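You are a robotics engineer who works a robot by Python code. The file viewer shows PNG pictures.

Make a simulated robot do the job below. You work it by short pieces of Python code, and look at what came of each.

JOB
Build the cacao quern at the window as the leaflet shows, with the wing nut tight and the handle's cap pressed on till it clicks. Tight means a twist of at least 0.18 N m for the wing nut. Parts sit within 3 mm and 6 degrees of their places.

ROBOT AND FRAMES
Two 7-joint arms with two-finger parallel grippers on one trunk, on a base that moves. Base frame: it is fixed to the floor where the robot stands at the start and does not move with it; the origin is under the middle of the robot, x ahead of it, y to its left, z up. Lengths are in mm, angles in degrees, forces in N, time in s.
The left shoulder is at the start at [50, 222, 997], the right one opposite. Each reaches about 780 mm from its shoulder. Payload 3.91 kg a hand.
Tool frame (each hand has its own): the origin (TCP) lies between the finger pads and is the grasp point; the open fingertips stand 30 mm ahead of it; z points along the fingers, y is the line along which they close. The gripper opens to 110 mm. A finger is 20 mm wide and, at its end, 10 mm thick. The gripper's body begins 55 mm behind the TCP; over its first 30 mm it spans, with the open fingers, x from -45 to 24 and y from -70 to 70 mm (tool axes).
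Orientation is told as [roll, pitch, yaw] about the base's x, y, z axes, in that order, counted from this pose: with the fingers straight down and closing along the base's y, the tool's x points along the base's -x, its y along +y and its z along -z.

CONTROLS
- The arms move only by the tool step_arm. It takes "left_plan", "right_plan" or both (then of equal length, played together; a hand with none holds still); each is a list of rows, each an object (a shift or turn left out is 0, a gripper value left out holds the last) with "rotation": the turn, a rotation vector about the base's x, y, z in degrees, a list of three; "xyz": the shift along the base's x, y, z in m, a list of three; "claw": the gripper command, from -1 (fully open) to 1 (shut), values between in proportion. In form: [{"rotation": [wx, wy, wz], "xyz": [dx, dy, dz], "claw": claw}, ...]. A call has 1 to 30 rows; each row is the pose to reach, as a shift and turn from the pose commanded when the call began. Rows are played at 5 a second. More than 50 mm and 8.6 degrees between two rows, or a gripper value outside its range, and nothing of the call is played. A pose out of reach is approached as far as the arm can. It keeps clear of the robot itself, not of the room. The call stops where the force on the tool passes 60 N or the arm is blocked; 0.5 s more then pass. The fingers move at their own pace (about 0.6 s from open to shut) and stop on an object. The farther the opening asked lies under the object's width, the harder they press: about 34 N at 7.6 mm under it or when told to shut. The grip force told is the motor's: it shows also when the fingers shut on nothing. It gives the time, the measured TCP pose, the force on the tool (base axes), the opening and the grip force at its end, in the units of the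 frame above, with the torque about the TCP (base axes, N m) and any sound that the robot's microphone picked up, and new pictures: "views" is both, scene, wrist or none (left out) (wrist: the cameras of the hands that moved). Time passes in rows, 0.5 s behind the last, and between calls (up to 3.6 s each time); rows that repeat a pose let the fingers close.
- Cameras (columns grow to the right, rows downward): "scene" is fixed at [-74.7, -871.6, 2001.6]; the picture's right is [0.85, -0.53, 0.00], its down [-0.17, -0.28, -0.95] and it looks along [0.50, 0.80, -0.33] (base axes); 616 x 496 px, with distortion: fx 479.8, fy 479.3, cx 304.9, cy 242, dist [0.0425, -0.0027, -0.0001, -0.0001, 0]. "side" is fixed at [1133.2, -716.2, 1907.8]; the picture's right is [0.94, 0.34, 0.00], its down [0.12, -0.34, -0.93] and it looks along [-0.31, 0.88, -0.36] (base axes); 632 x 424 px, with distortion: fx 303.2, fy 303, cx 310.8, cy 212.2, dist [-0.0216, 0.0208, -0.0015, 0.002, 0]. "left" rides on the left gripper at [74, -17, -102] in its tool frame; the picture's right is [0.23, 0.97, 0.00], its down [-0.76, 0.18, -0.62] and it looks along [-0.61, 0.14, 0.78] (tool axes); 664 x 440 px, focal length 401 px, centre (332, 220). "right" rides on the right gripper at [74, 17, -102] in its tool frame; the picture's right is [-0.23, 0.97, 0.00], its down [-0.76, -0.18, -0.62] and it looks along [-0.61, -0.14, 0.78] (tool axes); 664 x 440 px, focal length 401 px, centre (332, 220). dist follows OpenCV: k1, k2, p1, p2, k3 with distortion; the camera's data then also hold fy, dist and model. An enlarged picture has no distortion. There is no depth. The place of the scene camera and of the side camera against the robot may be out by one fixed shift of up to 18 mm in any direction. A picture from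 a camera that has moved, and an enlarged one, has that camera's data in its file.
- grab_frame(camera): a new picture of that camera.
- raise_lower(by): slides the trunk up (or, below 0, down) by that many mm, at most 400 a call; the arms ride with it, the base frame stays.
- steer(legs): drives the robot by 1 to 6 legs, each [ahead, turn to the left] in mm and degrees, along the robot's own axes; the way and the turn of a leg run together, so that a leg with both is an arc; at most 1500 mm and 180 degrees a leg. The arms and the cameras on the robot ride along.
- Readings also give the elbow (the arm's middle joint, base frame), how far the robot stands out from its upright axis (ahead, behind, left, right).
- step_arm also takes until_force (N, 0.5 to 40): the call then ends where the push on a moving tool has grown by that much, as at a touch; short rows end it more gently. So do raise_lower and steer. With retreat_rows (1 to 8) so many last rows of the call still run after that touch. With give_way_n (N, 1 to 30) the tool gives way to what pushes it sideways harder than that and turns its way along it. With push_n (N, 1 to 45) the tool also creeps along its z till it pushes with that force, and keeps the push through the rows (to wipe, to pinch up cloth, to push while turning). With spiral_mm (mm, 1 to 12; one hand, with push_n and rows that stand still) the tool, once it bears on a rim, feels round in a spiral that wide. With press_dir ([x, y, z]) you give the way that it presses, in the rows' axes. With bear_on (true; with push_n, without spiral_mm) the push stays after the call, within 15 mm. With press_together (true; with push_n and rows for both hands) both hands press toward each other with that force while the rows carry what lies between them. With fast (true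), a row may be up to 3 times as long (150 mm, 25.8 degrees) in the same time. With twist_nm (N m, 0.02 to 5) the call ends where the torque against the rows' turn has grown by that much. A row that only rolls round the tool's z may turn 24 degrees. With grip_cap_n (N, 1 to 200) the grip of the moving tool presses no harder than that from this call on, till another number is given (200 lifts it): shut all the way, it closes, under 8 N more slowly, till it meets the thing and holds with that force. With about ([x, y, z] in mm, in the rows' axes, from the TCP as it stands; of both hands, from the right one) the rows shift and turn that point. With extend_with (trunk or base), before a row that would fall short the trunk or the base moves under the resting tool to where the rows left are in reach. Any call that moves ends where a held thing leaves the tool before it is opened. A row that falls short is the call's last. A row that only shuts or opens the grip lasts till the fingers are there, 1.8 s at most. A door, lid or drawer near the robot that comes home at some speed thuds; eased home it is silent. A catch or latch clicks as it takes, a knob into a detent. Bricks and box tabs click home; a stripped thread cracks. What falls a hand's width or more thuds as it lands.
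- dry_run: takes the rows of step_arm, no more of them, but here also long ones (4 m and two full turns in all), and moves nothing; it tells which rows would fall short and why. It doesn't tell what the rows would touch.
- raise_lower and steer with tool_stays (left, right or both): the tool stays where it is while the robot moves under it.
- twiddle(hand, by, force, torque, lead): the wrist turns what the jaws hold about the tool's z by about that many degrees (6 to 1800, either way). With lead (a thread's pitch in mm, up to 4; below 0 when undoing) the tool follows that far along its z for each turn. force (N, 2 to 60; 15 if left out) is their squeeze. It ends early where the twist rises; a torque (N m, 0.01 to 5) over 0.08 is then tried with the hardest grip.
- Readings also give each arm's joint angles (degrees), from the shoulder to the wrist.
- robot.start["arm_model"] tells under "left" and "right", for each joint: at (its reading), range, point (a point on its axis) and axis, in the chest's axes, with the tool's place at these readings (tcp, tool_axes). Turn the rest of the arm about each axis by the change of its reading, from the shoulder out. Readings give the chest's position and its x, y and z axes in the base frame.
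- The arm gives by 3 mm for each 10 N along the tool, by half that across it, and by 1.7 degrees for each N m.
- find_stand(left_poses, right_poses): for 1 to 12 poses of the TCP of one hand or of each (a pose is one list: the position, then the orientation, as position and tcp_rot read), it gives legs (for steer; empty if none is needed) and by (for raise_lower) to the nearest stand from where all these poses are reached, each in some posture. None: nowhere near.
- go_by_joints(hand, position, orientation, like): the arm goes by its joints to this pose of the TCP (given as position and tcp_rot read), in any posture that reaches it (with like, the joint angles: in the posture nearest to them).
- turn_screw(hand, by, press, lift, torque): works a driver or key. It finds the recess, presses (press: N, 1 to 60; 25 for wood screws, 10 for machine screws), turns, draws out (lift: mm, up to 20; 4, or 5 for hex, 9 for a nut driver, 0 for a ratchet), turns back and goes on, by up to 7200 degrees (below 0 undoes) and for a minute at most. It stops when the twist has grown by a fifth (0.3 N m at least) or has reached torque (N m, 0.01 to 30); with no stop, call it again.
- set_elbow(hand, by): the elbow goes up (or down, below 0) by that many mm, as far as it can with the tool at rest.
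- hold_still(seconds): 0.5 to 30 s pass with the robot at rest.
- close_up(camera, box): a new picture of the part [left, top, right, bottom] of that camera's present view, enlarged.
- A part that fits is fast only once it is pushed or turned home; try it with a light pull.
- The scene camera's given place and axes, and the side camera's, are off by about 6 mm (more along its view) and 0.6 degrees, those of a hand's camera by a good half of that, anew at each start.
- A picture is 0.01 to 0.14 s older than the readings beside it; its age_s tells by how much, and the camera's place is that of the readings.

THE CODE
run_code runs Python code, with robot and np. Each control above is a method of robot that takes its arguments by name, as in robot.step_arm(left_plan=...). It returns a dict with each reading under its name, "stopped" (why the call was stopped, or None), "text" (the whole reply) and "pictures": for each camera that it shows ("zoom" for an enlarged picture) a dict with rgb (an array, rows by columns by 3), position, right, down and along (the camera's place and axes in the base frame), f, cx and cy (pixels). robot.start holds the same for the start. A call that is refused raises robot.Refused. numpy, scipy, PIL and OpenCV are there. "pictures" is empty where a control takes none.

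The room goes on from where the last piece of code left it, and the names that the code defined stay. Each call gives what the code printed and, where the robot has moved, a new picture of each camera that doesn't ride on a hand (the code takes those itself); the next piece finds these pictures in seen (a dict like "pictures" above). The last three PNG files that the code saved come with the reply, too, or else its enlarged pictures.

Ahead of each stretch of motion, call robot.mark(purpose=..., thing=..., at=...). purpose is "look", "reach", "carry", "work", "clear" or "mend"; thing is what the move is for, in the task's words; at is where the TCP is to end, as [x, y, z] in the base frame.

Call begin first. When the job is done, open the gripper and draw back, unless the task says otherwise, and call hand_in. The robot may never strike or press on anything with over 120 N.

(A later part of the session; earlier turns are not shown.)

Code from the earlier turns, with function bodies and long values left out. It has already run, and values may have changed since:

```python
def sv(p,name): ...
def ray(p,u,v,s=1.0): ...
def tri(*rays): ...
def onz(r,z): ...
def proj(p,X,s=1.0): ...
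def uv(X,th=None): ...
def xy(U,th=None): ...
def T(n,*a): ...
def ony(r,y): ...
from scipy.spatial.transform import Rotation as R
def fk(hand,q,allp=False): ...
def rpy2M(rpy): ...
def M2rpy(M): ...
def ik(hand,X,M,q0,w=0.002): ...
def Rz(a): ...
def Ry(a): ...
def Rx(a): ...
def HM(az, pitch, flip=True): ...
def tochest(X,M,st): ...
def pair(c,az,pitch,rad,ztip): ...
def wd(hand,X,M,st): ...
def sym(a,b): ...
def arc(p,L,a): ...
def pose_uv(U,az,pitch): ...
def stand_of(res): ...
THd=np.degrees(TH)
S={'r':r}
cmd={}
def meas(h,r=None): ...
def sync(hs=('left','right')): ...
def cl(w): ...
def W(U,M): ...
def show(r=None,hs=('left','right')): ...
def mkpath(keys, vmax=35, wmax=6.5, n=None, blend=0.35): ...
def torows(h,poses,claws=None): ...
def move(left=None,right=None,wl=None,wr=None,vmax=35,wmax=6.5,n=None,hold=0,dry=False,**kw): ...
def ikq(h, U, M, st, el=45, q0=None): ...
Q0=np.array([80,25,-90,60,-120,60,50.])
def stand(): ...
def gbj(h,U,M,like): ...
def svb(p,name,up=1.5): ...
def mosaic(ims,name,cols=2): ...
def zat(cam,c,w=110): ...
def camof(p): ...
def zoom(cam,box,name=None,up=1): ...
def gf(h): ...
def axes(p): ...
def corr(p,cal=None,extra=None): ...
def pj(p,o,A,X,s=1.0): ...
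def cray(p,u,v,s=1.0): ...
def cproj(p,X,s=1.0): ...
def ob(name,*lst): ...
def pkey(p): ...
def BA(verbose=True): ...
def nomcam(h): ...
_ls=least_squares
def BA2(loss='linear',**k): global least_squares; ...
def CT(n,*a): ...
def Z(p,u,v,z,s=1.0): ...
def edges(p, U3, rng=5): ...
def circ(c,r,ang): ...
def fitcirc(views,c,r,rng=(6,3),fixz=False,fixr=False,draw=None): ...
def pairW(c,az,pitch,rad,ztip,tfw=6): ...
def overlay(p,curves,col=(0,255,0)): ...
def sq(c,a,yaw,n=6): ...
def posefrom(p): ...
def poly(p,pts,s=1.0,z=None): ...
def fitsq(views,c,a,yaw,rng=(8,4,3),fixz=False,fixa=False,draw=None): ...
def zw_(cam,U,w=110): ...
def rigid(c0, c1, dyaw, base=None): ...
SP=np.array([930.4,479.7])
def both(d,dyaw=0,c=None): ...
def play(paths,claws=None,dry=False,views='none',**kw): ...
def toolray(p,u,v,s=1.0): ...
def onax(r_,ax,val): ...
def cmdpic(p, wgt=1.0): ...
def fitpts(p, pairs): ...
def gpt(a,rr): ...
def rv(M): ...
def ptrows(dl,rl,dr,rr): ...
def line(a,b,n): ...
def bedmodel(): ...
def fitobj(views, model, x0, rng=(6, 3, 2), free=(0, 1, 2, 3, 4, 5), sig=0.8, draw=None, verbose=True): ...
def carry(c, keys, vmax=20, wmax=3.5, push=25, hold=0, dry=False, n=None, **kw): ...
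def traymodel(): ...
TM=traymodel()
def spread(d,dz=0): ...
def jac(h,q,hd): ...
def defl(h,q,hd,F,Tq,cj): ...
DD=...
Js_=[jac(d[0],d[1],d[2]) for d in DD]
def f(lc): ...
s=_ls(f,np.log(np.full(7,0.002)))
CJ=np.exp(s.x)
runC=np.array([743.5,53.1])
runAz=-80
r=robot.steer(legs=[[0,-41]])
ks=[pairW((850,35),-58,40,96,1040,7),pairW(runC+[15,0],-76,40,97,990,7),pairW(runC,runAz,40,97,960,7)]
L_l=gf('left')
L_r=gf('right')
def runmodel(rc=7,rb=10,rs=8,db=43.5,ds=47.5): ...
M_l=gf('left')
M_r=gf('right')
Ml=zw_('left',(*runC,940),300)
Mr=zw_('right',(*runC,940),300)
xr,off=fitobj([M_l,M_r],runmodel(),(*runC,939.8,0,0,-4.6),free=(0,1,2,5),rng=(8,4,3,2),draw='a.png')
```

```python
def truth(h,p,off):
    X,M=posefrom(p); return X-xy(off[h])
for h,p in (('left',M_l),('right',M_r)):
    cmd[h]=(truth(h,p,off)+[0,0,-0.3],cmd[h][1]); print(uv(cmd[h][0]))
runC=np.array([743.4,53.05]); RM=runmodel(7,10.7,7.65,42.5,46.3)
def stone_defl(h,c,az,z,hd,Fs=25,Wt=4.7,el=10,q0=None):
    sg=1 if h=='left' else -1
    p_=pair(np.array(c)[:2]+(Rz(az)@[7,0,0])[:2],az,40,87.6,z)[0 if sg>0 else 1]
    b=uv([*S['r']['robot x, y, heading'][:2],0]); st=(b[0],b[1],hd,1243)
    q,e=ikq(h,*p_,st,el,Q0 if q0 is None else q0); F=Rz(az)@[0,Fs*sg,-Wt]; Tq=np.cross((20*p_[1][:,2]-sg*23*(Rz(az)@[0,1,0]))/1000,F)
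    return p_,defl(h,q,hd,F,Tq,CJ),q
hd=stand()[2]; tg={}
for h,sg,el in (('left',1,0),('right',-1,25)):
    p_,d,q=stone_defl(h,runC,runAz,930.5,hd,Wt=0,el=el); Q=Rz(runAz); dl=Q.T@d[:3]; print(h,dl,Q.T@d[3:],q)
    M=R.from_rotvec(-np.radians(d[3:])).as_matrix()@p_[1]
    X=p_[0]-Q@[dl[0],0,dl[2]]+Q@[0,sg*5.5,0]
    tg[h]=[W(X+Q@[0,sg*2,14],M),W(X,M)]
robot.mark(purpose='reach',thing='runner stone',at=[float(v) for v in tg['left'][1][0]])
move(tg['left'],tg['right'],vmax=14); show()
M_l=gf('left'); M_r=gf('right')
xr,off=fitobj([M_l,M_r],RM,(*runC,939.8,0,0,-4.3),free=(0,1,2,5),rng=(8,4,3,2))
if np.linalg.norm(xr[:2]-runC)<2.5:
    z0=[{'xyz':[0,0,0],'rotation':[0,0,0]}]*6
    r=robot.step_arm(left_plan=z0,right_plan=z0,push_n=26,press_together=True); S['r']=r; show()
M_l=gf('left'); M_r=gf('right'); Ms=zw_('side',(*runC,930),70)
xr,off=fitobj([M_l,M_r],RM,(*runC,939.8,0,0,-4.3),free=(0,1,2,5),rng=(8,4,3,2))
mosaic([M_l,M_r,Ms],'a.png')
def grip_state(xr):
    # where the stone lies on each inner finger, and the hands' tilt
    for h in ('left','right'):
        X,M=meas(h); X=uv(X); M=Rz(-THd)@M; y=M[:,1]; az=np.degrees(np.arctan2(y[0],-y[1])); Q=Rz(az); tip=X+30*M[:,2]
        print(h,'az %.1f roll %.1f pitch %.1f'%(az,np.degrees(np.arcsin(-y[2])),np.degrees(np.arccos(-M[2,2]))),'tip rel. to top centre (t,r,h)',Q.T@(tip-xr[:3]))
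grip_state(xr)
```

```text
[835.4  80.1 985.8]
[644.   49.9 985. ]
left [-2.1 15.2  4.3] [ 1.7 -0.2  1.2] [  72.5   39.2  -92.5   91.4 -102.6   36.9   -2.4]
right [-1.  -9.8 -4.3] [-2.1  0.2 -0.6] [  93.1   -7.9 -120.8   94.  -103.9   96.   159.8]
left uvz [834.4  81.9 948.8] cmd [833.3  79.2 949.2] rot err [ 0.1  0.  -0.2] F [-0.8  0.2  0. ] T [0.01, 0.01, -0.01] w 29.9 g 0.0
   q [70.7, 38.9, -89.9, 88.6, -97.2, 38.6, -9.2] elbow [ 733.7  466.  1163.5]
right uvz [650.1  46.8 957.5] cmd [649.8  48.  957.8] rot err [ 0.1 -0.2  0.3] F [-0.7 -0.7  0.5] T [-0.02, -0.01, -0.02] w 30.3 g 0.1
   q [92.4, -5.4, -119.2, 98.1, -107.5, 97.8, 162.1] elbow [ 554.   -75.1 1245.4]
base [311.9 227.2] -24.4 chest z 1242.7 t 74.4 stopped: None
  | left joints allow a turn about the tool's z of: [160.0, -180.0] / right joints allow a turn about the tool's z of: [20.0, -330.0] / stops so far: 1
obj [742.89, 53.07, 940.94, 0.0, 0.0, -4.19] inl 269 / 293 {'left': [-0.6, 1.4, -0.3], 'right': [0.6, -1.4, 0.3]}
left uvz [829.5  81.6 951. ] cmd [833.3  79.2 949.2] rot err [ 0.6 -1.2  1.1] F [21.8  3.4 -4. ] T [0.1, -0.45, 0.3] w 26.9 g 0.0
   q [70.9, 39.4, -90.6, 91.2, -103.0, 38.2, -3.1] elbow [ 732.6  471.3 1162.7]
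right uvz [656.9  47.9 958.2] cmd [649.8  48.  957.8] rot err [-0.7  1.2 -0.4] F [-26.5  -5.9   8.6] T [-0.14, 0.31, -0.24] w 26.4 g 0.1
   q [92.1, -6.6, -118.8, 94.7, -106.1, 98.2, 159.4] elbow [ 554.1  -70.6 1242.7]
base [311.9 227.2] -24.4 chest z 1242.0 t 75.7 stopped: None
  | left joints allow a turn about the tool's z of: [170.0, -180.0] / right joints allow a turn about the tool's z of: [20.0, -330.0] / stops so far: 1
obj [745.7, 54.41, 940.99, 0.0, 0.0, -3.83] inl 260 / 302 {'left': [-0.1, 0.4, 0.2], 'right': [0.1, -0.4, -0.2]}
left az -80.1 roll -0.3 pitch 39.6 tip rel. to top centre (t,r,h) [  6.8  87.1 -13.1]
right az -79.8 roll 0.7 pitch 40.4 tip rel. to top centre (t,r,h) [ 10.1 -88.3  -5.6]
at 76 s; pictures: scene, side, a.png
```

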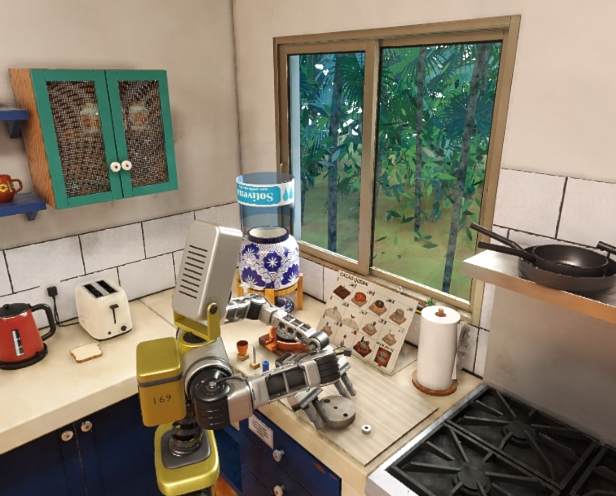

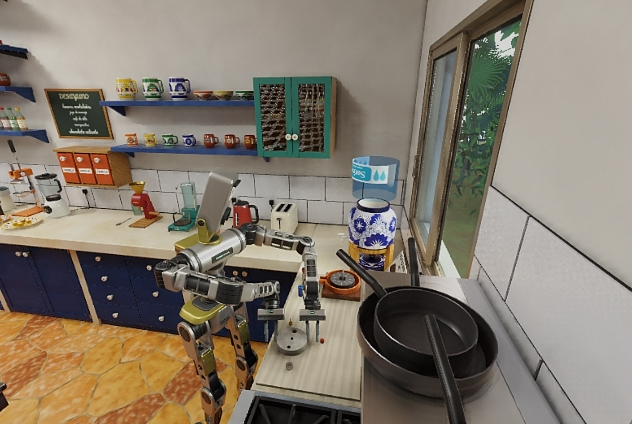

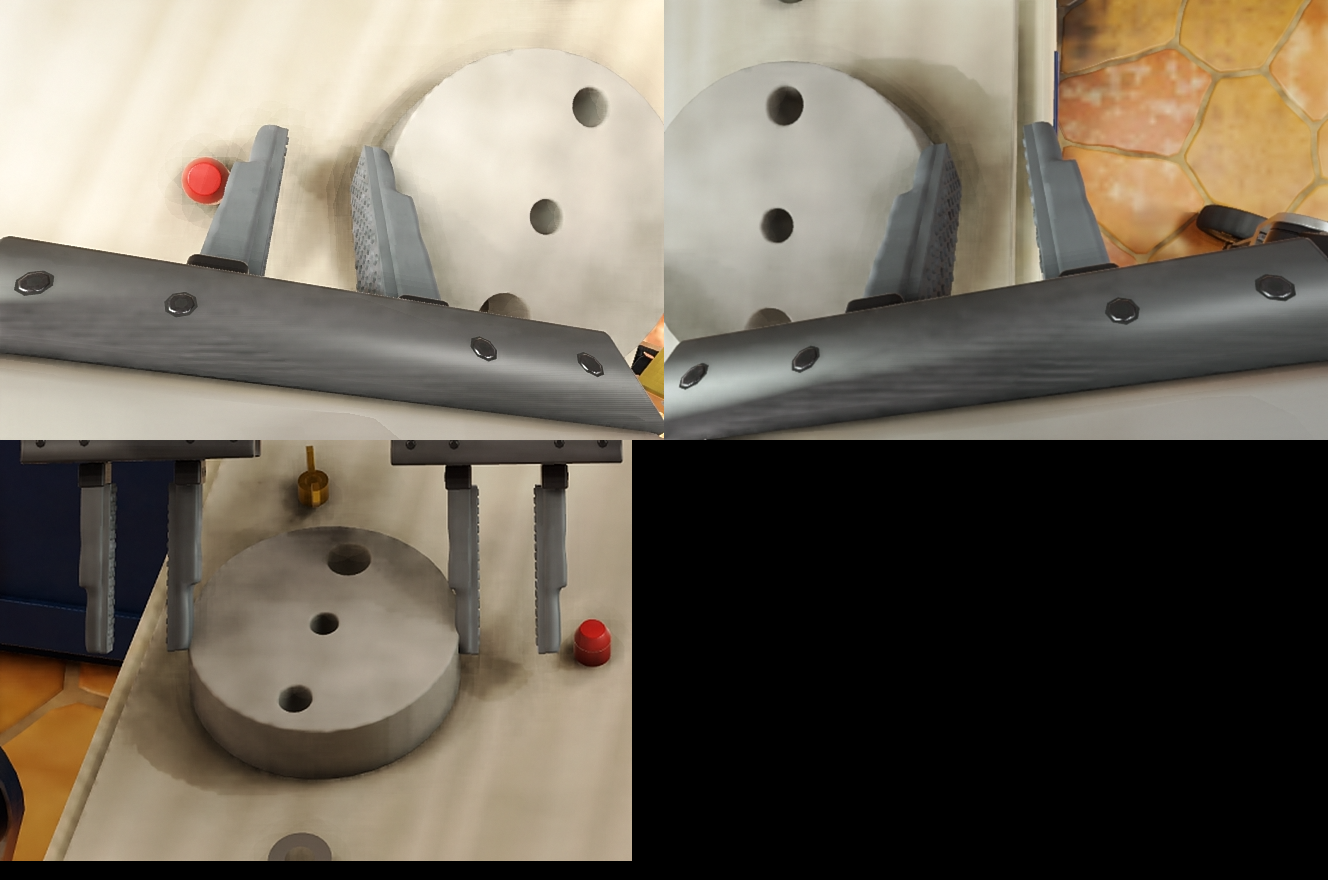

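```python
Q=Rz(THd+runAz); robot.mark(purpose='mend',thing='runner stone',at=[float(v) for v in meas('right')[0]-[0,0,5]])
dl=Q@[-1.8,17,3.5]; dr=Q@[-3.5,-15,-4.8]
f_=lambda d:[{'xyz':[float(v)/1000 for v in np.r_[d[:2]*a,d[2]*b]],'rotation':[0,0,0]} for a,b in ((.5,0),(1,.2),(1,1))]
r=robot.step_arm(left_plan=f_(dl),right_plan=f_(dr)); S['r']=r; sync(); show()
M_l=gf('left'); M_r=gf('right')
xr,off=fitobj([M_l,M_r],RM,xr,free=(0,1,2,5),rng=(8,4,3,2)); grip_state(xr)
for h,p in (('left',M_l),('right',M_r)): print(h,uv(truth(h,p,off)))
```

```text
left uvz [833.2  82.2 955.1] cmd [833.2  82.2 955.1] rot err [0. 0. 0.] F [ 0.6  0.1 -0.6] T [0.02, 0.0, 0.01] w 29.7 g 0.1
   q [70.9, 39.4, -89.6, 89.4, -97.4, 39.0, -8.8] elbow [ 732.   470.2 1164.4]
right uvz [653.2  50.5 952.9] cmd [653.2  50.5 952.9] rot err [0. 0. 0.] F [-0.5  0.7  0. ] T [0.03, 0.03, -0.01] w 30.6 g 0.0
   q [91.4, -6.3, -119.5, 96.7, -107.9, 97.7, 162.0] elbow [ 555.7  -71.4 1242.1]
base [312.1 227.3] -24.4 chest z 1241.8 t 76.6 stopped: None
  | left joints allow a turn about the tool's z of: [160.0, -180.0] / right joints allow a turn about the tool's z of: [20.0, -330.0] / stops so far: 1
obj [744.76, 54.47, 941.29, 0.0, 0.0, -3.91] inl 269 / 295 {'left': [0.6, 0.5, 0.1], 'right': [-0.6, -0.5, -0.1]}
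left az -81.3 roll -1.6 pitch 39.7 tip rel. to top centre (t,r,h) [ 5.  91.  -9.3]
right az -79.3 roll 2.2 pitch 40.3 tip rel. to top centre (t,r,h) [  6.3 -89.9 -11.3]
left [832.5  83.1 954. ]
right [652.1  50.1 952.6]
at 77 s; pictures: scene, side
```

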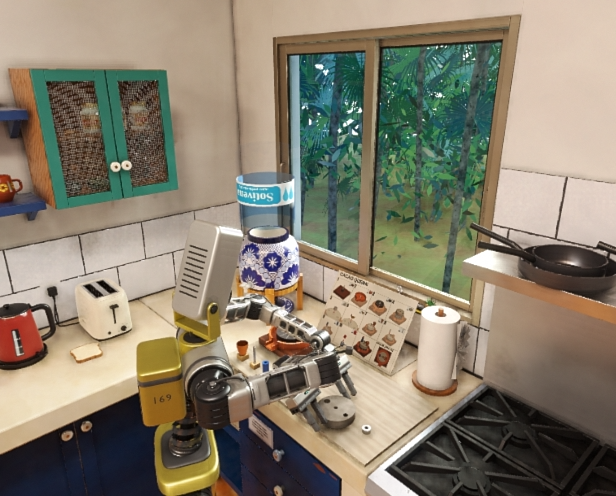

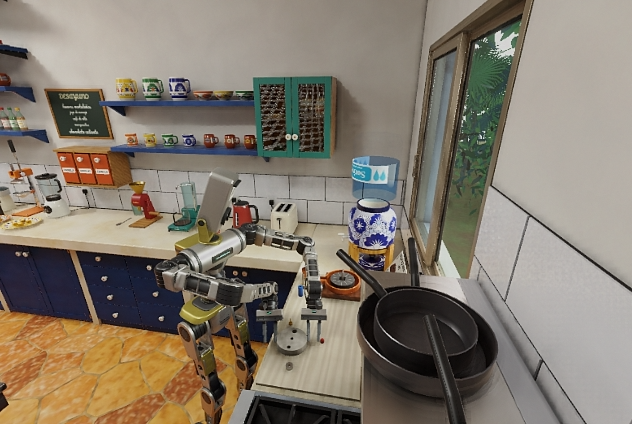

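```python
robot.mark(purpose='reach',thing='runner stone',at=[float(v) for v in meas('right')[0]])
dl=Q@[2.1,0,-4.3]; dr=Q@[1.0,0,4.3]
f_=lambda d:[{'xyz':[float(v)/1000 for v in d*a],'rotation':[0,0,0]} for a in (.1,.4,.8,1,1,1)]
r=robot.step_arm(left_plan=f_(dl),right_plan=f_(dr),push_n=26,press_together=True); S['r']=r; sync(); show()
M_l=gf('left'); M_r=gf('right')
xr,off=fitobj([M_l,M_r],RM,xr,free=(0,1,2,5),rng=(8,4,3,2)); grip_state(xr)
def swivel(h):
    c=uv(S['r']['chest position']); hd=stand()[2]; sg=1 if h=='left' else -1
    x,M,pts=fk(h,S['r'][h+'_joint angles'],True); sh=pts[1]; d=pts[5]-sh; d/=np.linalg.norm(d)
    outw=np.cross([0,0,1],d)*sg; outw/=np.linalg.norm(outw); up=np.cross(d,outw)*sg; e=pts[3]-sh
    return np.degrees(np.arctan2(e@up,e@outw))
def ffrows(c,keys,Fs=25.5,Wt=4.7,vmax=12,wmax=3.2,n=None,hold=0,Wend=None,extra=None):
    # rigid motion of the held stone with each arm's spring deflection fed forward; plain rows
    c=np.array(c,float); ks=[(c,np.eye(3))]+[(np.array(a,float),M) for a,M in keys]
    p=mkpath({'o':ks},vmax,wmax,n)['o']; st=stand(); out={}; Qb=Rz(THd); info={}
    n0=uv(meas('left')[0])-uv(meas('right')[0]); n0[2]=0; n0/=np.linalg.norm(n0)
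    for h,sg in (('left',1),('right',-1)):
        X0,M0=meas(h); X0=uv(X0); M0=Qb.T@M0; q=np.array(S['r'][h+'_joint angles'],float); el=swivel(h)
        F0=uv(S['r'][h+'_ft_force']); arm=(20*M0[:,2]-sg*23*n0)/1000
        d0=defl(h,q,st[2],F0,np.cross(arm,F0),CJ); rows=[]; errs=[]
        for i,(X,M) in enumerate(p):
            Xd=X+M@(X0-c); Md=M@M0; q,e=ikq(h,Xd,Md,st,el,q); errs.append(e)
            a=min(1,(i+1)/2); Wn=Wt if Wend is None else Wend
            F=(1-a)*(M@F0)+a*(M@n0*sg*Fs+[0,0,-Wn]); d=defl(h,q,st[2],F,np.cross(M@arm,F),CJ)
            dx=Xd-X0-(d[:3]-d0[:3]); dM=R.from_rotvec(-np.radians(d[3:])).as_matrix()@M@R.from_rotvec(np.radians(d0[3:])).as_matrix()
            if extra and h in extra: dx=dx+M@np.array(extra[h])*min(1,(i+1)/3)
            rows.append({'xyz':[float(v)/1000 for v in Qb@dx],'rotation':[float(v) for v in Qb@rv(dM)]})
        out[h+'_plan']=rows+[rows[-1]]*hold; info[h]=(np.round(q),max(errs))
    print('rows',len(p),info); return out
c=xr[:3].copy()
plan=ffrows(c,[(c+[0,0,15],np.eye(3)),(c+[8,-4,20],Rz(30))],vmax=6,wmax=3.2)
print(robot.dry_run(**plan)['text'])
```

```text
left uvz [829.7  82.5 954.6] cmd [829.7  82.5 954.6] rot err [0. 0. 0.] F [22.7  5.4  4.4] T [0.11, -0.37, 0.32] w 26.2 g 0.0
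   q [70.9, 39.6, -90.1, 91.4, -102.7, 38.4, -3.4] elbow [ 733.3  469.9 1163.7]
right uvz [659.6  51.8 953. ] cmd [659.6  51.8 953. ] rot err [0. 0. 0.] F [-26.2  -4.3  -1.4] T [-0.21, 0.49, -0.29] w 26.6 g 0.1
   q [91.2, -7.1, -119.0, 93.3, -106.2, 97.9, 158.8] elbow [ 555.1  -66.2 1236.9]
base [311.9 227.2] -24.4 chest z 1243.7 t 78.0 stopped: None
  | left joints allow a turn about the tool's z of: [170.0, -180.0] / right joints allow a turn about the tool's z of: [20.0, -330.0] / stops so far: 1
obj [746.83, 53.39, 940.63, 0.0, 0.0, -3.71] inl 271 / 298 {'left': [0.9, 0.8, -0.7], 'right': [-0.9, -0.8, 0.7]}
left az -80.0 roll -0.2 pitch 39.9 tip rel. to top centre (t,r,h) [ 4.9 86.6 -9. ]
right az -79.9 roll 0.2 pitch 40.0 tip rel. to top centre (t,r,h) [  5.6 -86.1 -10.6]
rows 14 {'left': (array([  72.,   44.,  -93.,  110., -140.,   54.,   56.]), 0.0), 'right': (array([  95.,    9., -120.,  110., -127.,   88.,  136.]), 0.0)}
every row is in reach
at 78 s; pictures: scene, side
```

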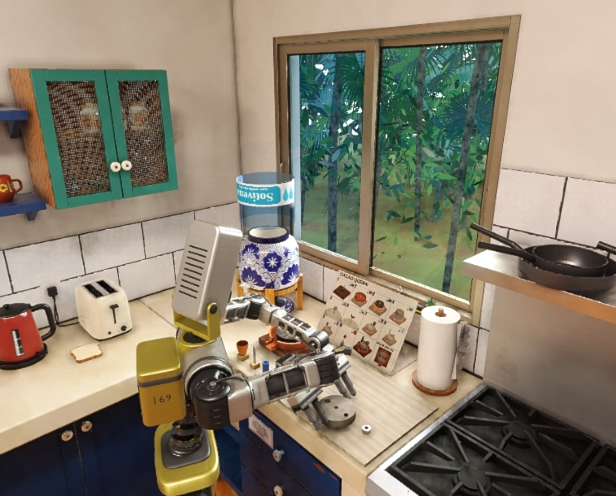

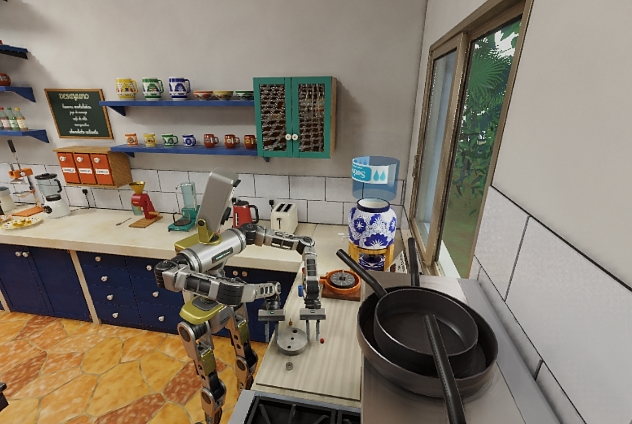

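```python
robot.mark(purpose='carry',thing='runner stone',at=[float(v) for v in pairW(SP,45,40,87,997,7)[0][0]])
r=robot.step_arm(**plan); S['r']=r; sync(); show()
def look_runner(guess,name='a.png',ref=None):
    global M_l,M_r,Ms,xr,off
    M_l=gf('left'); M_r=gf('right'); Ms=zw_('side',guess[:3],70)
    # start from the hands' own pose
    tips=[uv(meas(h)[0]+30*meas(h)[1][:,2]) for h in ('left','right')]; n=tips[0]-tips[1]; az=np.degrees(np.arctan2(-n[0],n[1]))
    g=np.array(guess,float); g[:3]=np.mean(tips,0)+Rz(az)@[-5.3,0,10]
    xr,off=fitobj([M_l,M_r],RM,g,rng=(14,8,4,3,2)); grip_state(xr)
    pl_=lambda c:xr[:3]+c@(R.from_rotvec(np.radians([xr[3],xr[4],0])).as_matrix()@Rz(xr[5])).T
    mosaic([overlay(p,[pl_(c)+off[p['cam']] for c in RM]) for p in (M_l,M_r)]+[Ms],name)
look_runner((755,49,960,0,0,26))
```

```text
left uvz [816.1 114.  975.7] cmd [816.1 114.  975.7] rot err [0. 0. 0.] F [19.7 16.3 -4.4] T [0.55, -0.31, 0.41] w 26.2 g 0.1
   q [67.1, 43.5, -86.0, 110.1, -140.9, 56.6, 52.2] elbow [ 723.6  493.1 1156. ]
right uvz [680.6   3.5 971.7] cmd [680.6   3.5 971.7] rot err [0. 0. 0.] F [-20.6 -14.2  -4.7] T [-0.38, 0.35, -0.29] w 26.9 g 0.1
   q [100.1, 5.4, -124.5, 109.9, -122.3, 83.1, 138.8] elbow [ 532.  -128.1 1282.7]
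base [311.9 227.2] -24.4 chest z 1242.8 t 81.1 stopped: None
  | left joints allow a turn about the tool's z of: [280.0, -170.0] / right joints allow a turn about the tool's z of: [70.0, -320.0] / stops so far: 1
obj [756.87, 48.93, 961.08, 0.68, -0.42, 24.05] inl 275 / 297 {'left': [0.4, 1.6, 0.0], 'right': [-0.4, -1.6, -0.0]}
left az -50.0 roll 0.5 pitch 40.3 tip rel. to top centre (t,r,h) [ 7.6 87.4 -8.3]
right az -50.1 roll -0.2 pitch 39.7 tip rel. to top centre (t,r,h) [  5.1 -87.8 -12.5]
at 81 s; pictures: scene, side, a.png
```

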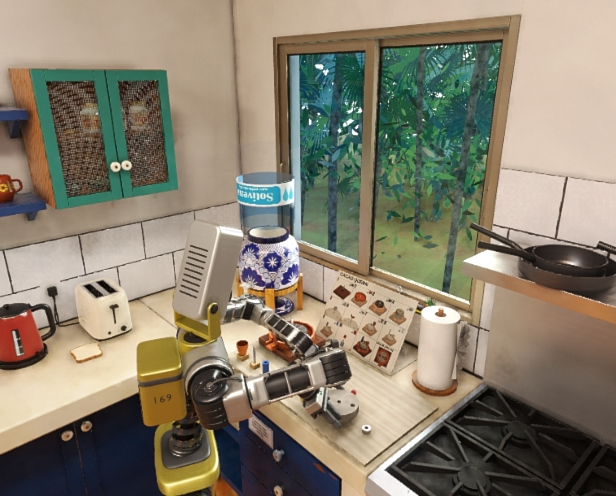

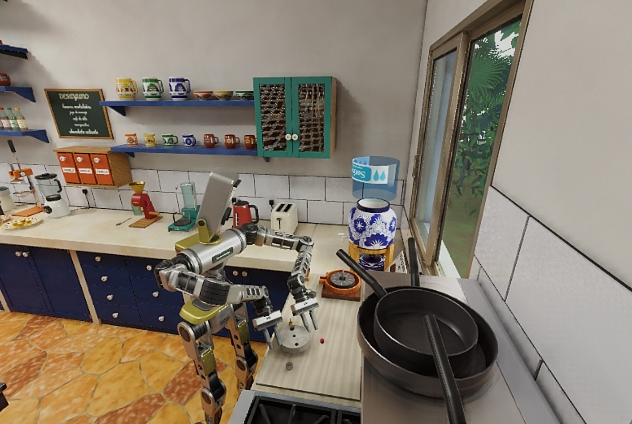

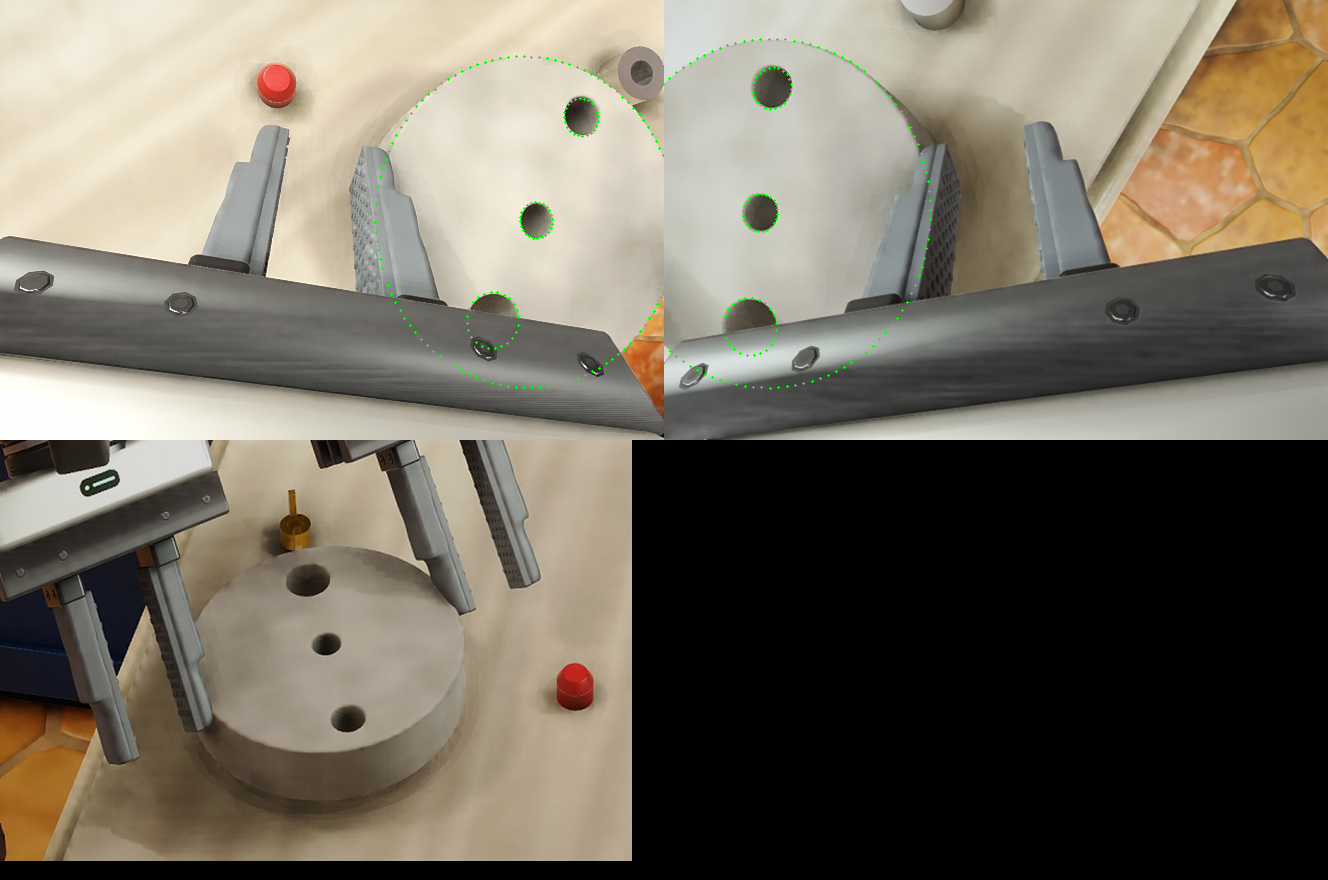

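```python
c=xr[:3].copy(); b=uv([*S['r']['robot x, y, heading'][:2],0]); turn=43.4; SP=np.array([930.2,480.3])
tgt=b+Rz(-turn)@(np.r_[SP,0]-b); tgt[2]=1073
lev=R.from_rotvec(-np.radians([xr[3],xr[4],0])).as_matrix()
plan=ffrows(c,[(c+[60,-20,60],Rz(22)@lev),(tgt,Rz(51.6)@lev)],vmax=13,wmax=3.2)
t_=robot.dry_run(**plan)['text']; print(tgt,t_)
if t_.startswith('every'):
    r=robot.step_arm(**plan); S['r']=r; sync(); show()
    look_runner((*tgt,0,0,xr[5]+51.6))
```

```text
rows 20 {'left': (array([  85.,   17.,  -84.,   77., -136.,   89.,   84.]), 0.0), 'right': (array([ 101.,    9., -119.,   52.,  -76.,   37.,   18.]), 0.0)}
[ 935.1  -13.7 1073. ] every row is in reach
left uvz [ 920.6   75.7 1088.8] cmd [ 920.6   75.7 1088.8] rot err [0. 0. 0.] F [-0.1 25.7 -4.5] T [0.61, 0.07, 0.37] w 26.3 g 0.1
   q [80.7, 17.5, -77.7, 77.9, -141.3, 91.9, 81.5] elbow [ 744.   353.1 1202.5]
right uvz [ 923.6  -99.5 1083.4] cmd [ 923.6  -99.5 1083.4] rot err [0. 0. 0.] F [  0.4 -24.8  -5.5] T [-0.56, 0.07, -0.29] w 26.9 g 0.1
   q [98.3, 9.9, -112.3, 51.5, -83.4, 41.2, 18.7] elbow [ 521.4 -146.9 1276.5]
base [311.9 227.2] -24.4 chest z 1242.8 t 85.6 stopped: None
  | left joints allow a turn about the tool's z of: [270.0, -100.0] / right joints allow a turn about the tool's z of: [170.0, -190.0] / stops so far: 1
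obj [934.95, -10.68, 1072.44, 1.83, -0.04, 76.3] inl 237 / 263 {'left': [-1.5, 0.9, -0.3], 'right': [1.5, -0.9, 0.3]}
left az 1.4 roll -0.3 pitch 40.6 tip rel. to top centre (t,r,h) [ 7.3 86.6 -6.4]
right az 1.5 roll -1.0 pitch 39.4 tip rel. to top centre (t,r,h) [  5.4 -88.9 -12.2]
at 86 s; pictures: scene, side, a.png
```

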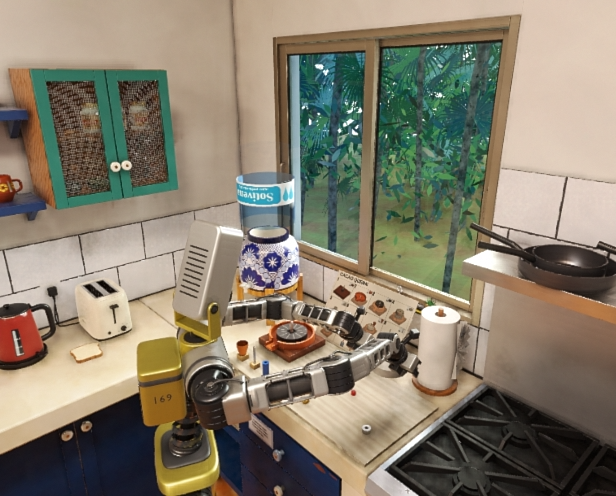

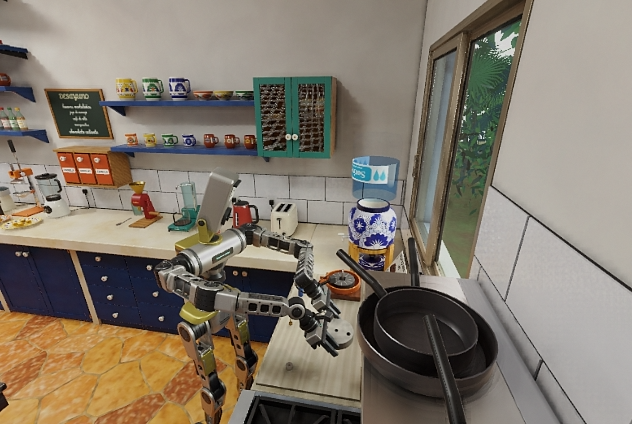

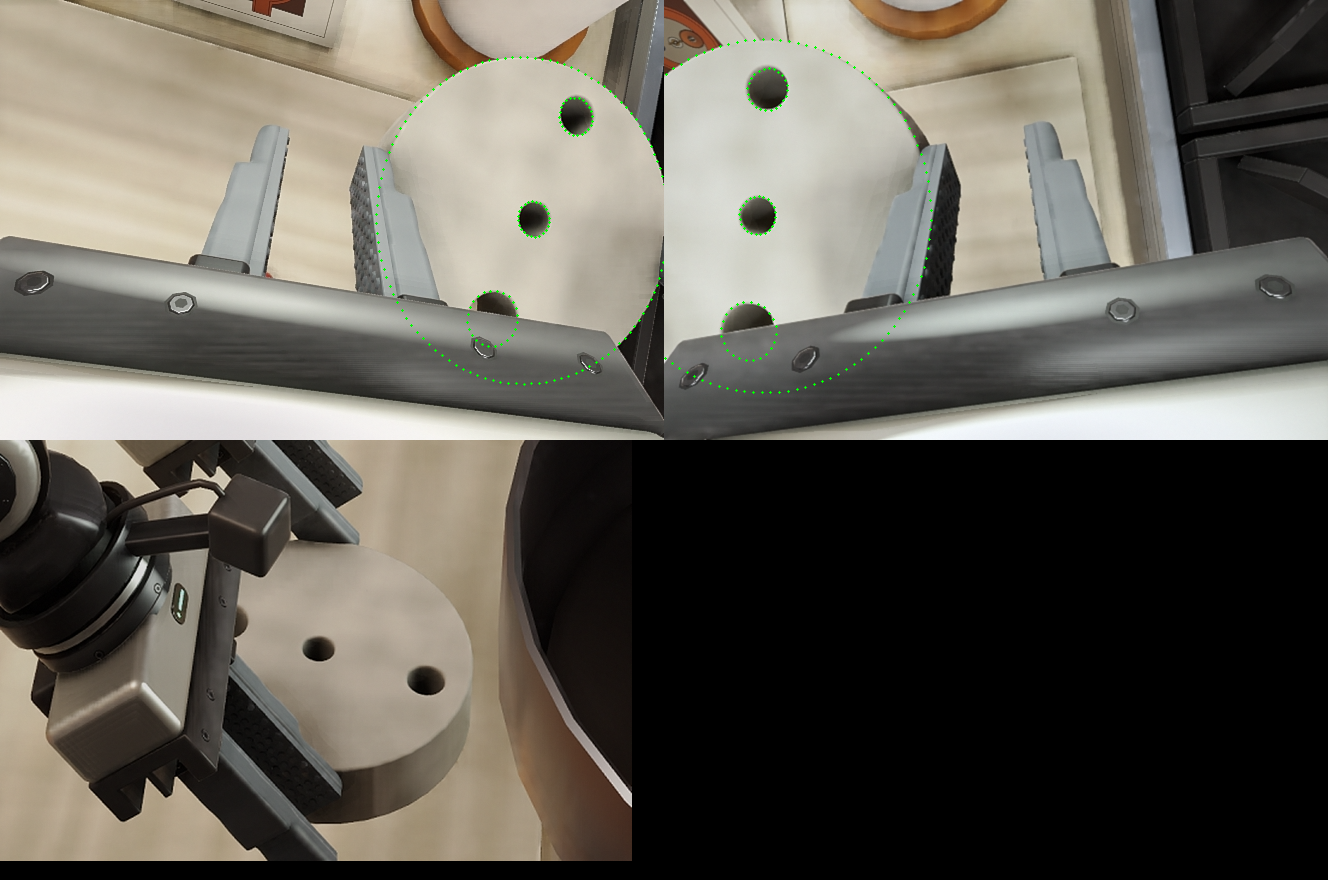

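```python
r=robot.steer(legs=[[0,turn]]); S['r']=r; sync(); show()
look_runner((*SP,1072,1.3,1.2,xr[5]+turn))
xt,offt=fitobj([M_l,M_r],TM,(930.2,480.3,972,0,0,-1),free=(0,1,2),rng=(8,4,3,2),draw='b.png')
```

```text
left uvz [ 862.9  527.  1089.2] cmd [ 862.9  527.  1089.2] rot err [0. 0. 0.] F [-17.6  18.7  -5.3] T [0.3, 0.58, 0.36] w 26.2 g 0.0
   q [80.8, 17.5, -77.5, 77.8, -141.1, 92.0, 81.3] elbow [ 545.5  612.4 1200.5]
right uvz [ 984.5  401.7 1082.2] cmd [ 984.5  401.7 1082.2] rot err [0. 0. 0.] F [ 16.8 -18.5  -4.7] T [-0.41, -0.39, -0.31] w 26.9 g 0.0
   q [98.3, 9.9, -112.4, 51.7, -83.6, 40.9, 19.0] elbow [ 721.9   90.9 1279.4]
base [310.9 233.9] 17.8 chest z 1242.6 t 93.5 stopped: None
  | stops so far: 1
obj [932.58, 473.58, 1072.33, 1.66, 1.51, 119.57] inl 245 / 271 {'left': [-0.7, 1.1, -0.8], 'right': [0.7, -1.1, 0.8]}
left az 44.1 roll -0.3 pitch 40.5 tip rel. to top centre (t,r,h) [ 6.7 86.7 -5.9]
right az 44.0 roll -1.2 pitch 39.7 tip rel. to top centre (t,r,h) [  6.5 -88.2 -13.2]
obj [929.87, 481.25, 973.14, 0.0, 0.0, -1.0] inl 216 / 237 {'left': [-0.6, 0.6, -0.5], 'right': [0.6, -0.6, 0.5]}
at 94 s; pictures: scene, side, a.png, b.png
```

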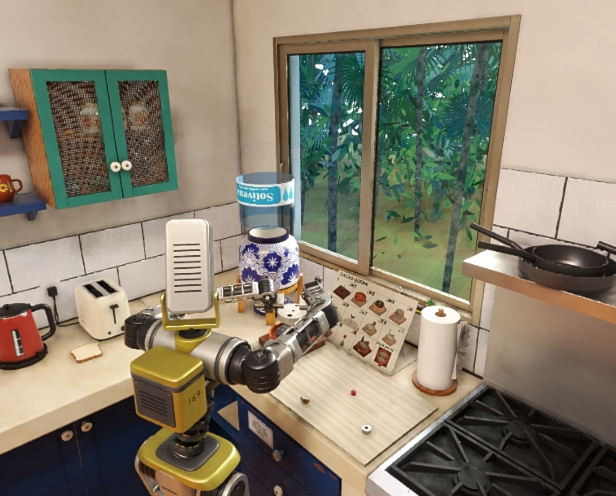

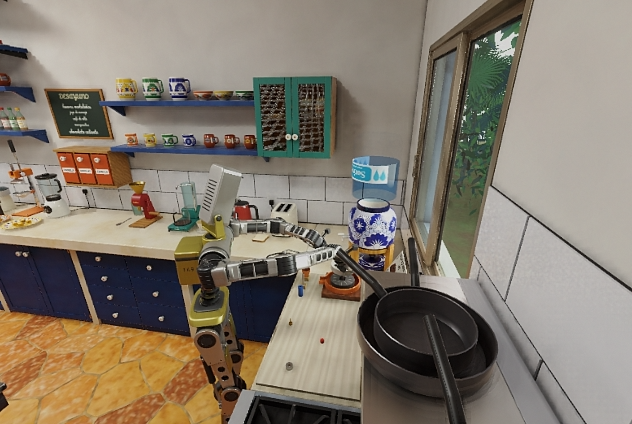

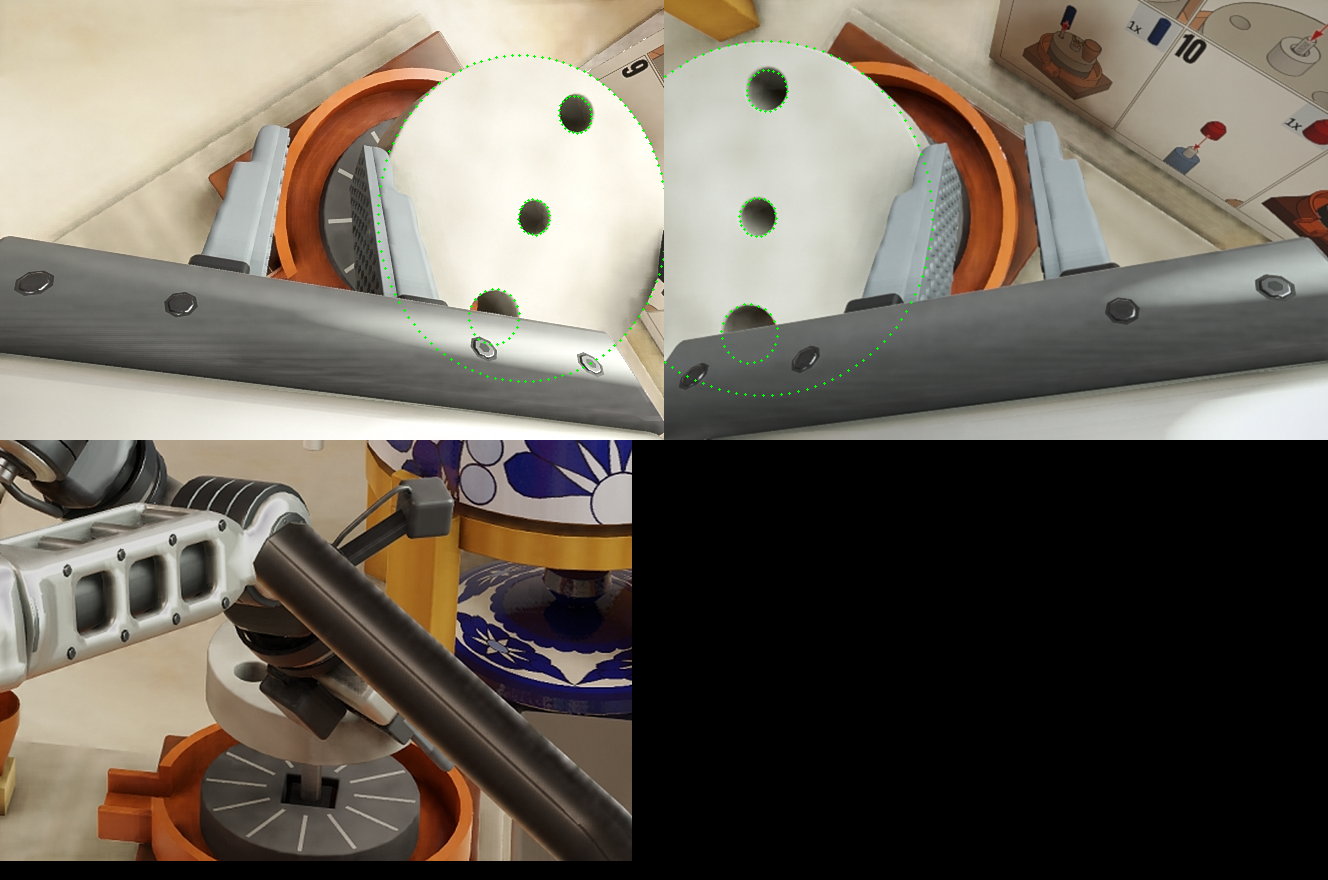

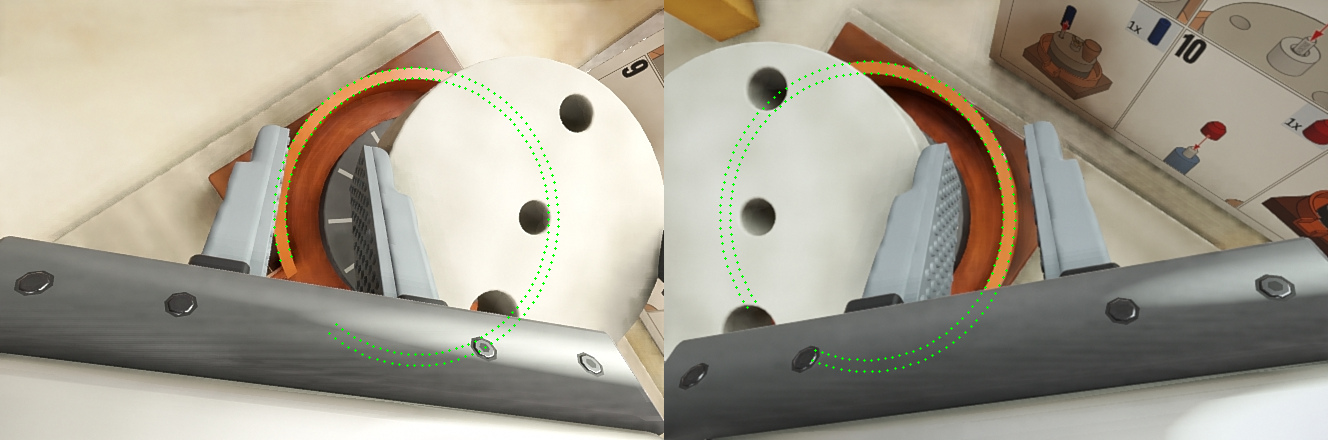

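```python
c=xr[:3].copy(); lev=R.from_rotvec(-np.radians([xr[3],xr[4],0])).as_matrix()
tgt=np.r_[xt[:2]+[-.2,.2],1067.5]
plan=ffrows(c,[(tgt,Rz(2)@lev)],vmax=4,wmax=1.2,Fs=25.5,Wt=4.9)
r=robot.step_arm(**plan); S['r']=r; sync(); show()
look_runner((*SP,1067,0,0,xr[5]+2))
xt,offt=fitobj([M_l,M_r],TM,(930.2,480.3,972,0,0,-1),free=(0,1,2),rng=(8,4,3,2))
Mc=zw_('scene',(*SP,1030),60); sv(Mc,'b.png')
```

```text
rows 5 {'left': (array([  80.,   20.,  -78.,   80., -142.,   91.,   85.]), 0.0), 'right': (array([  97.,    7., -112.,   48.,  -83.,   41.,   16.]), 0.0)}
left uvz [ 858.8  532.7 1084.9] cmd [ 858.8  532.7 1084.9] rot err [0. 0. 0.] F [-17.7  18.4  -5. ] T [0.27, 0.57, 0.39] w 26.2 g 0.0
   q [79.6, 19.1, -76.9, 79.6, -141.8, 91.7, 84.3] elbow [ 537.3  618.2 1195.4]
right uvz [ 982.1  411.3 1084.5] cmd [ 982.1  411.3 1084.5] rot err [0. 0. 0.] F [ 18.1 -18.5  -4.5] T [-0.32, -0.4, -0.27] w 26.9 g 0.0
   q [97.9, 7.7, -112.1, 49.1, -83.7, 41.6, 16.3] elbow [ 719.5  103.  1277. ]
base [310.9 233.9] 17.9 chest z 1242.6 t 94.8 stopped: None
  | left joints allow a turn about the tool's z of: [270.0, -100.0] / right joints allow a turn about the tool's z of: [160.0, -180.0] / stops so far: 1
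obj [929.54, 481.33, 1071.02, 0.35, 0.3, 121.32] inl 236 / 276 {'left': [-0.2, 1.0, -0.1], 'right': [0.2, -1.0, 0.1]}
left az 46.4 roll -2.6 pitch 40.4 tip rel. to top centre (t,r,h) [ 7.9 85.6 -9. ]
right az 46.0 roll -3.1 pitch 39.7 tip rel. to top centre (t,r,h) [  5.3 -87.7  -9.6]
obj [930.0, 480.83, 970.98, 0.0, 0.0, -1.0] inl 199 / 225 {'left': [0.3, 0.7, 0.1], 'right': [-0.3, -0.7, -0.1]}
at 95 s; pictures: scene, side, a.png, b.png
```

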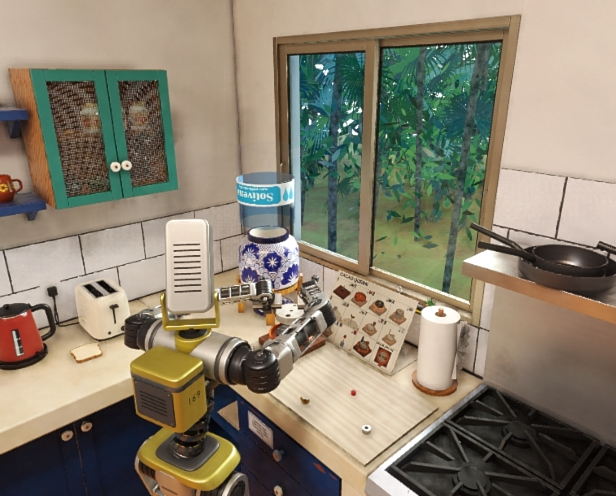

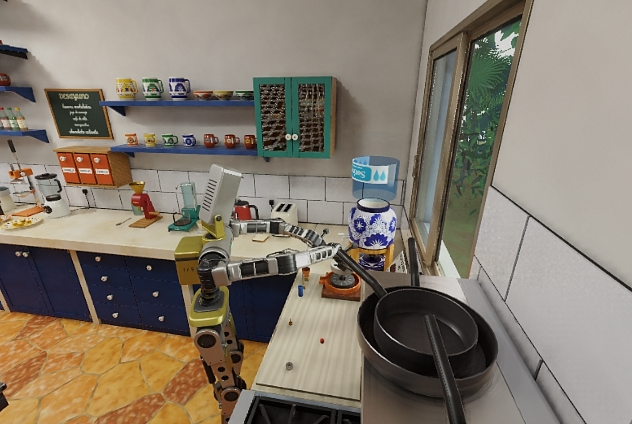

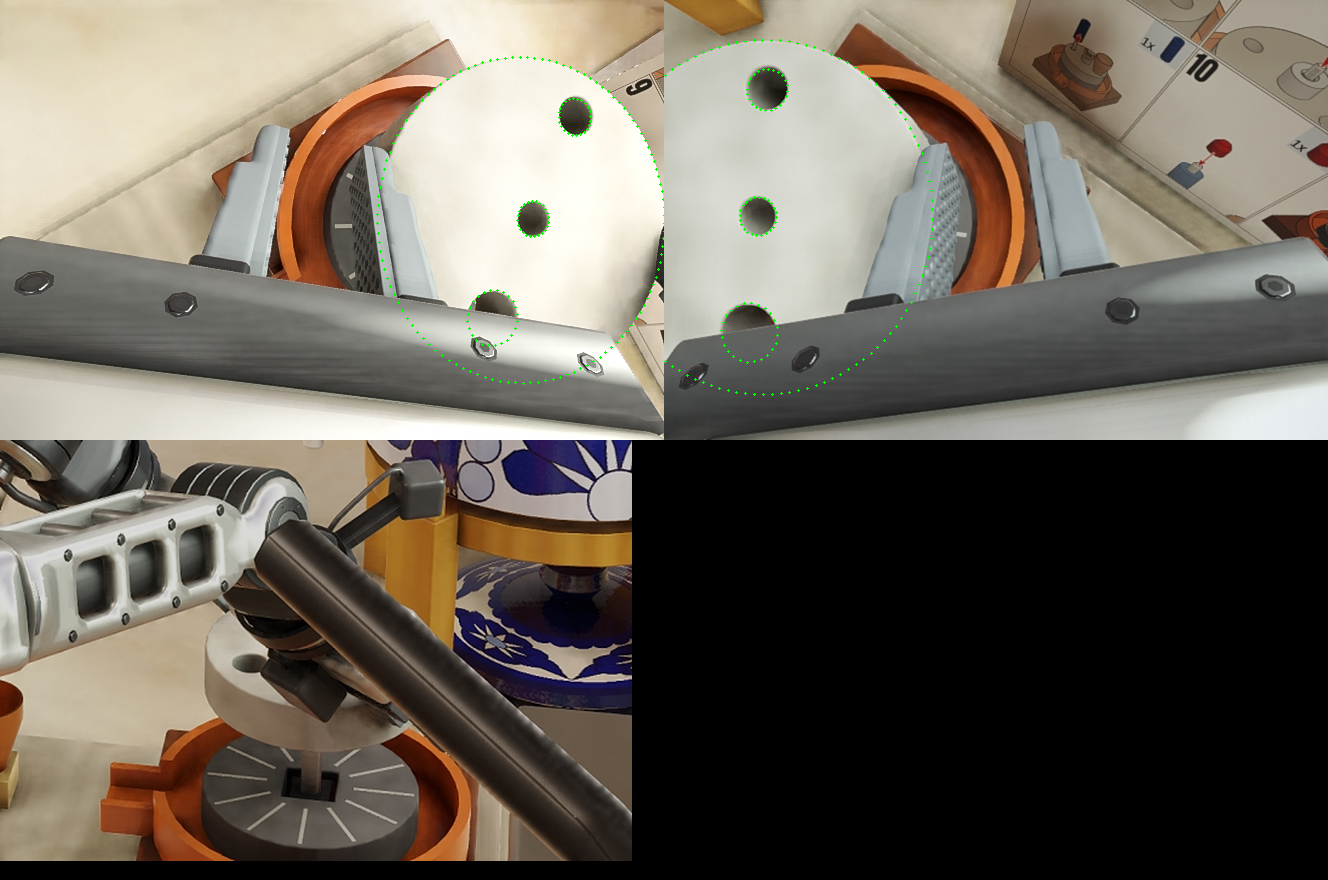

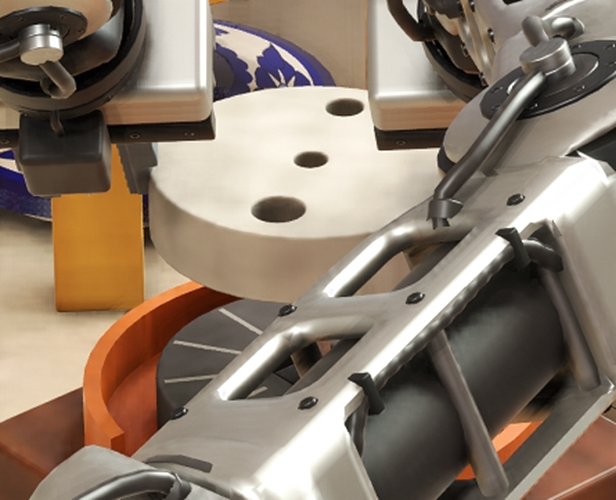

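```python
xs_,_=fitobj([Mc,Ms],RM,xr,free=(0,1,2),rng=(6,3,2),sig=0.05)
c=xr[:3].copy(); d=np.r_[(np.array([929.9,481.0])-xr[:2])*0.5+(np.array([930.5,480.0])-xs_[:2])*0.5,0]; print(d)
if np.linalg.norm(d)<1.5:
    lev=R.from_rotvec(-np.radians([xr[3],xr[4],0])).as_matrix()
    plan=ffrows(c,[(c+d+[0,0,-6],lev),(c+d+[0,0,-72],lev)],vmax=4.5,wmax=1.2,Fs=25.5,Wt=4.8)
    r=robot.step_arm(**plan,until_force=6); S['r']=r; sync(); show()
    look_runner((*SP,1006,0,0,xr[5]))
    Mc=zw_('scene',(*SP,1000),60); sv(Mc,'b.png')
```

```text
obj [930.76, 480.43, 1070.52, 0.35, 0.3, 121.32] inl 280 / 335 {'scene': [0.0, 0.0, 0.0], 'side': [-0.0, -0.0, -0.5]}
[ 0.  -0.4  0. ]
rows 19 {'left': (array([  73.,   19.,  -80.,   77., -147.,   85.,   88.]), 0.0), 'right': (array([  90.,    6., -114.,   46.,  -88.,   35.,   18.]), 0.0)}
left uvz [ 855.9  533.7 1020.5] cmd [ 855.9  533.7 1020.5] rot err [0. 0. 0.] F [-5.4  2.7  1.5] T [0.02, 0.13, -0.02] w 28.9 g 0.0
   q [73.4, 19.1, -80.0, 78.0, -146.9, 85.9, 88.2] elbow [ 529.6  614.5 1163.6]
right uvz [ 984.8  409.  1020.5] cmd [ 984.8  409.  1020.5] rot err [0. 0. 0.] F [ 3.6 -1.8 -1.4] T [-0.03, -0.04, -0.08] w 30.0 g 0.1
   q [91.6, 6.5, -114.9, 47.0, -88.0, 35.1, 18.8] elbow [ 719.4  110.3 1240.7]
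base [310.9 233.9] 17.9 chest z 1243.1 t 99.1 stopped: stopped in row 19 (right hand): the force on the tool changed by as much as was asked; the commanded pose now lies on the row's line, as far along as the tool got
  | left joints allow a turn about the tool's z of: [280.0, -90.0] / right joints allow a turn about the tool's z of: [150.0, -190.0] / stops so far: 1 / stopped in row 19 (right hand): the force on the tool changed by as much as was asked; the commanded pose now lies on the row's line, as far along as the tool got
obj [930.23, 480.87, 1007.18, -0.17, 0.05, 120.99] inl 239 / 264 {'left': [0.0, 0.9, -0.7], 'right': [-0.0, -0.9, 0.7]}
left az 46.7 roll -2.9 pitch 40.9 tip rel. to top centre (t,r,h) [ 7.1 89.2 -9.3]
right az 45.7 roll -4.1 pitch 40.3 tip rel. to top centre (t,r,h) [  6.  -90.9  -9.6]
at 99 s; pictures: scene, side, a.png, b.png
```

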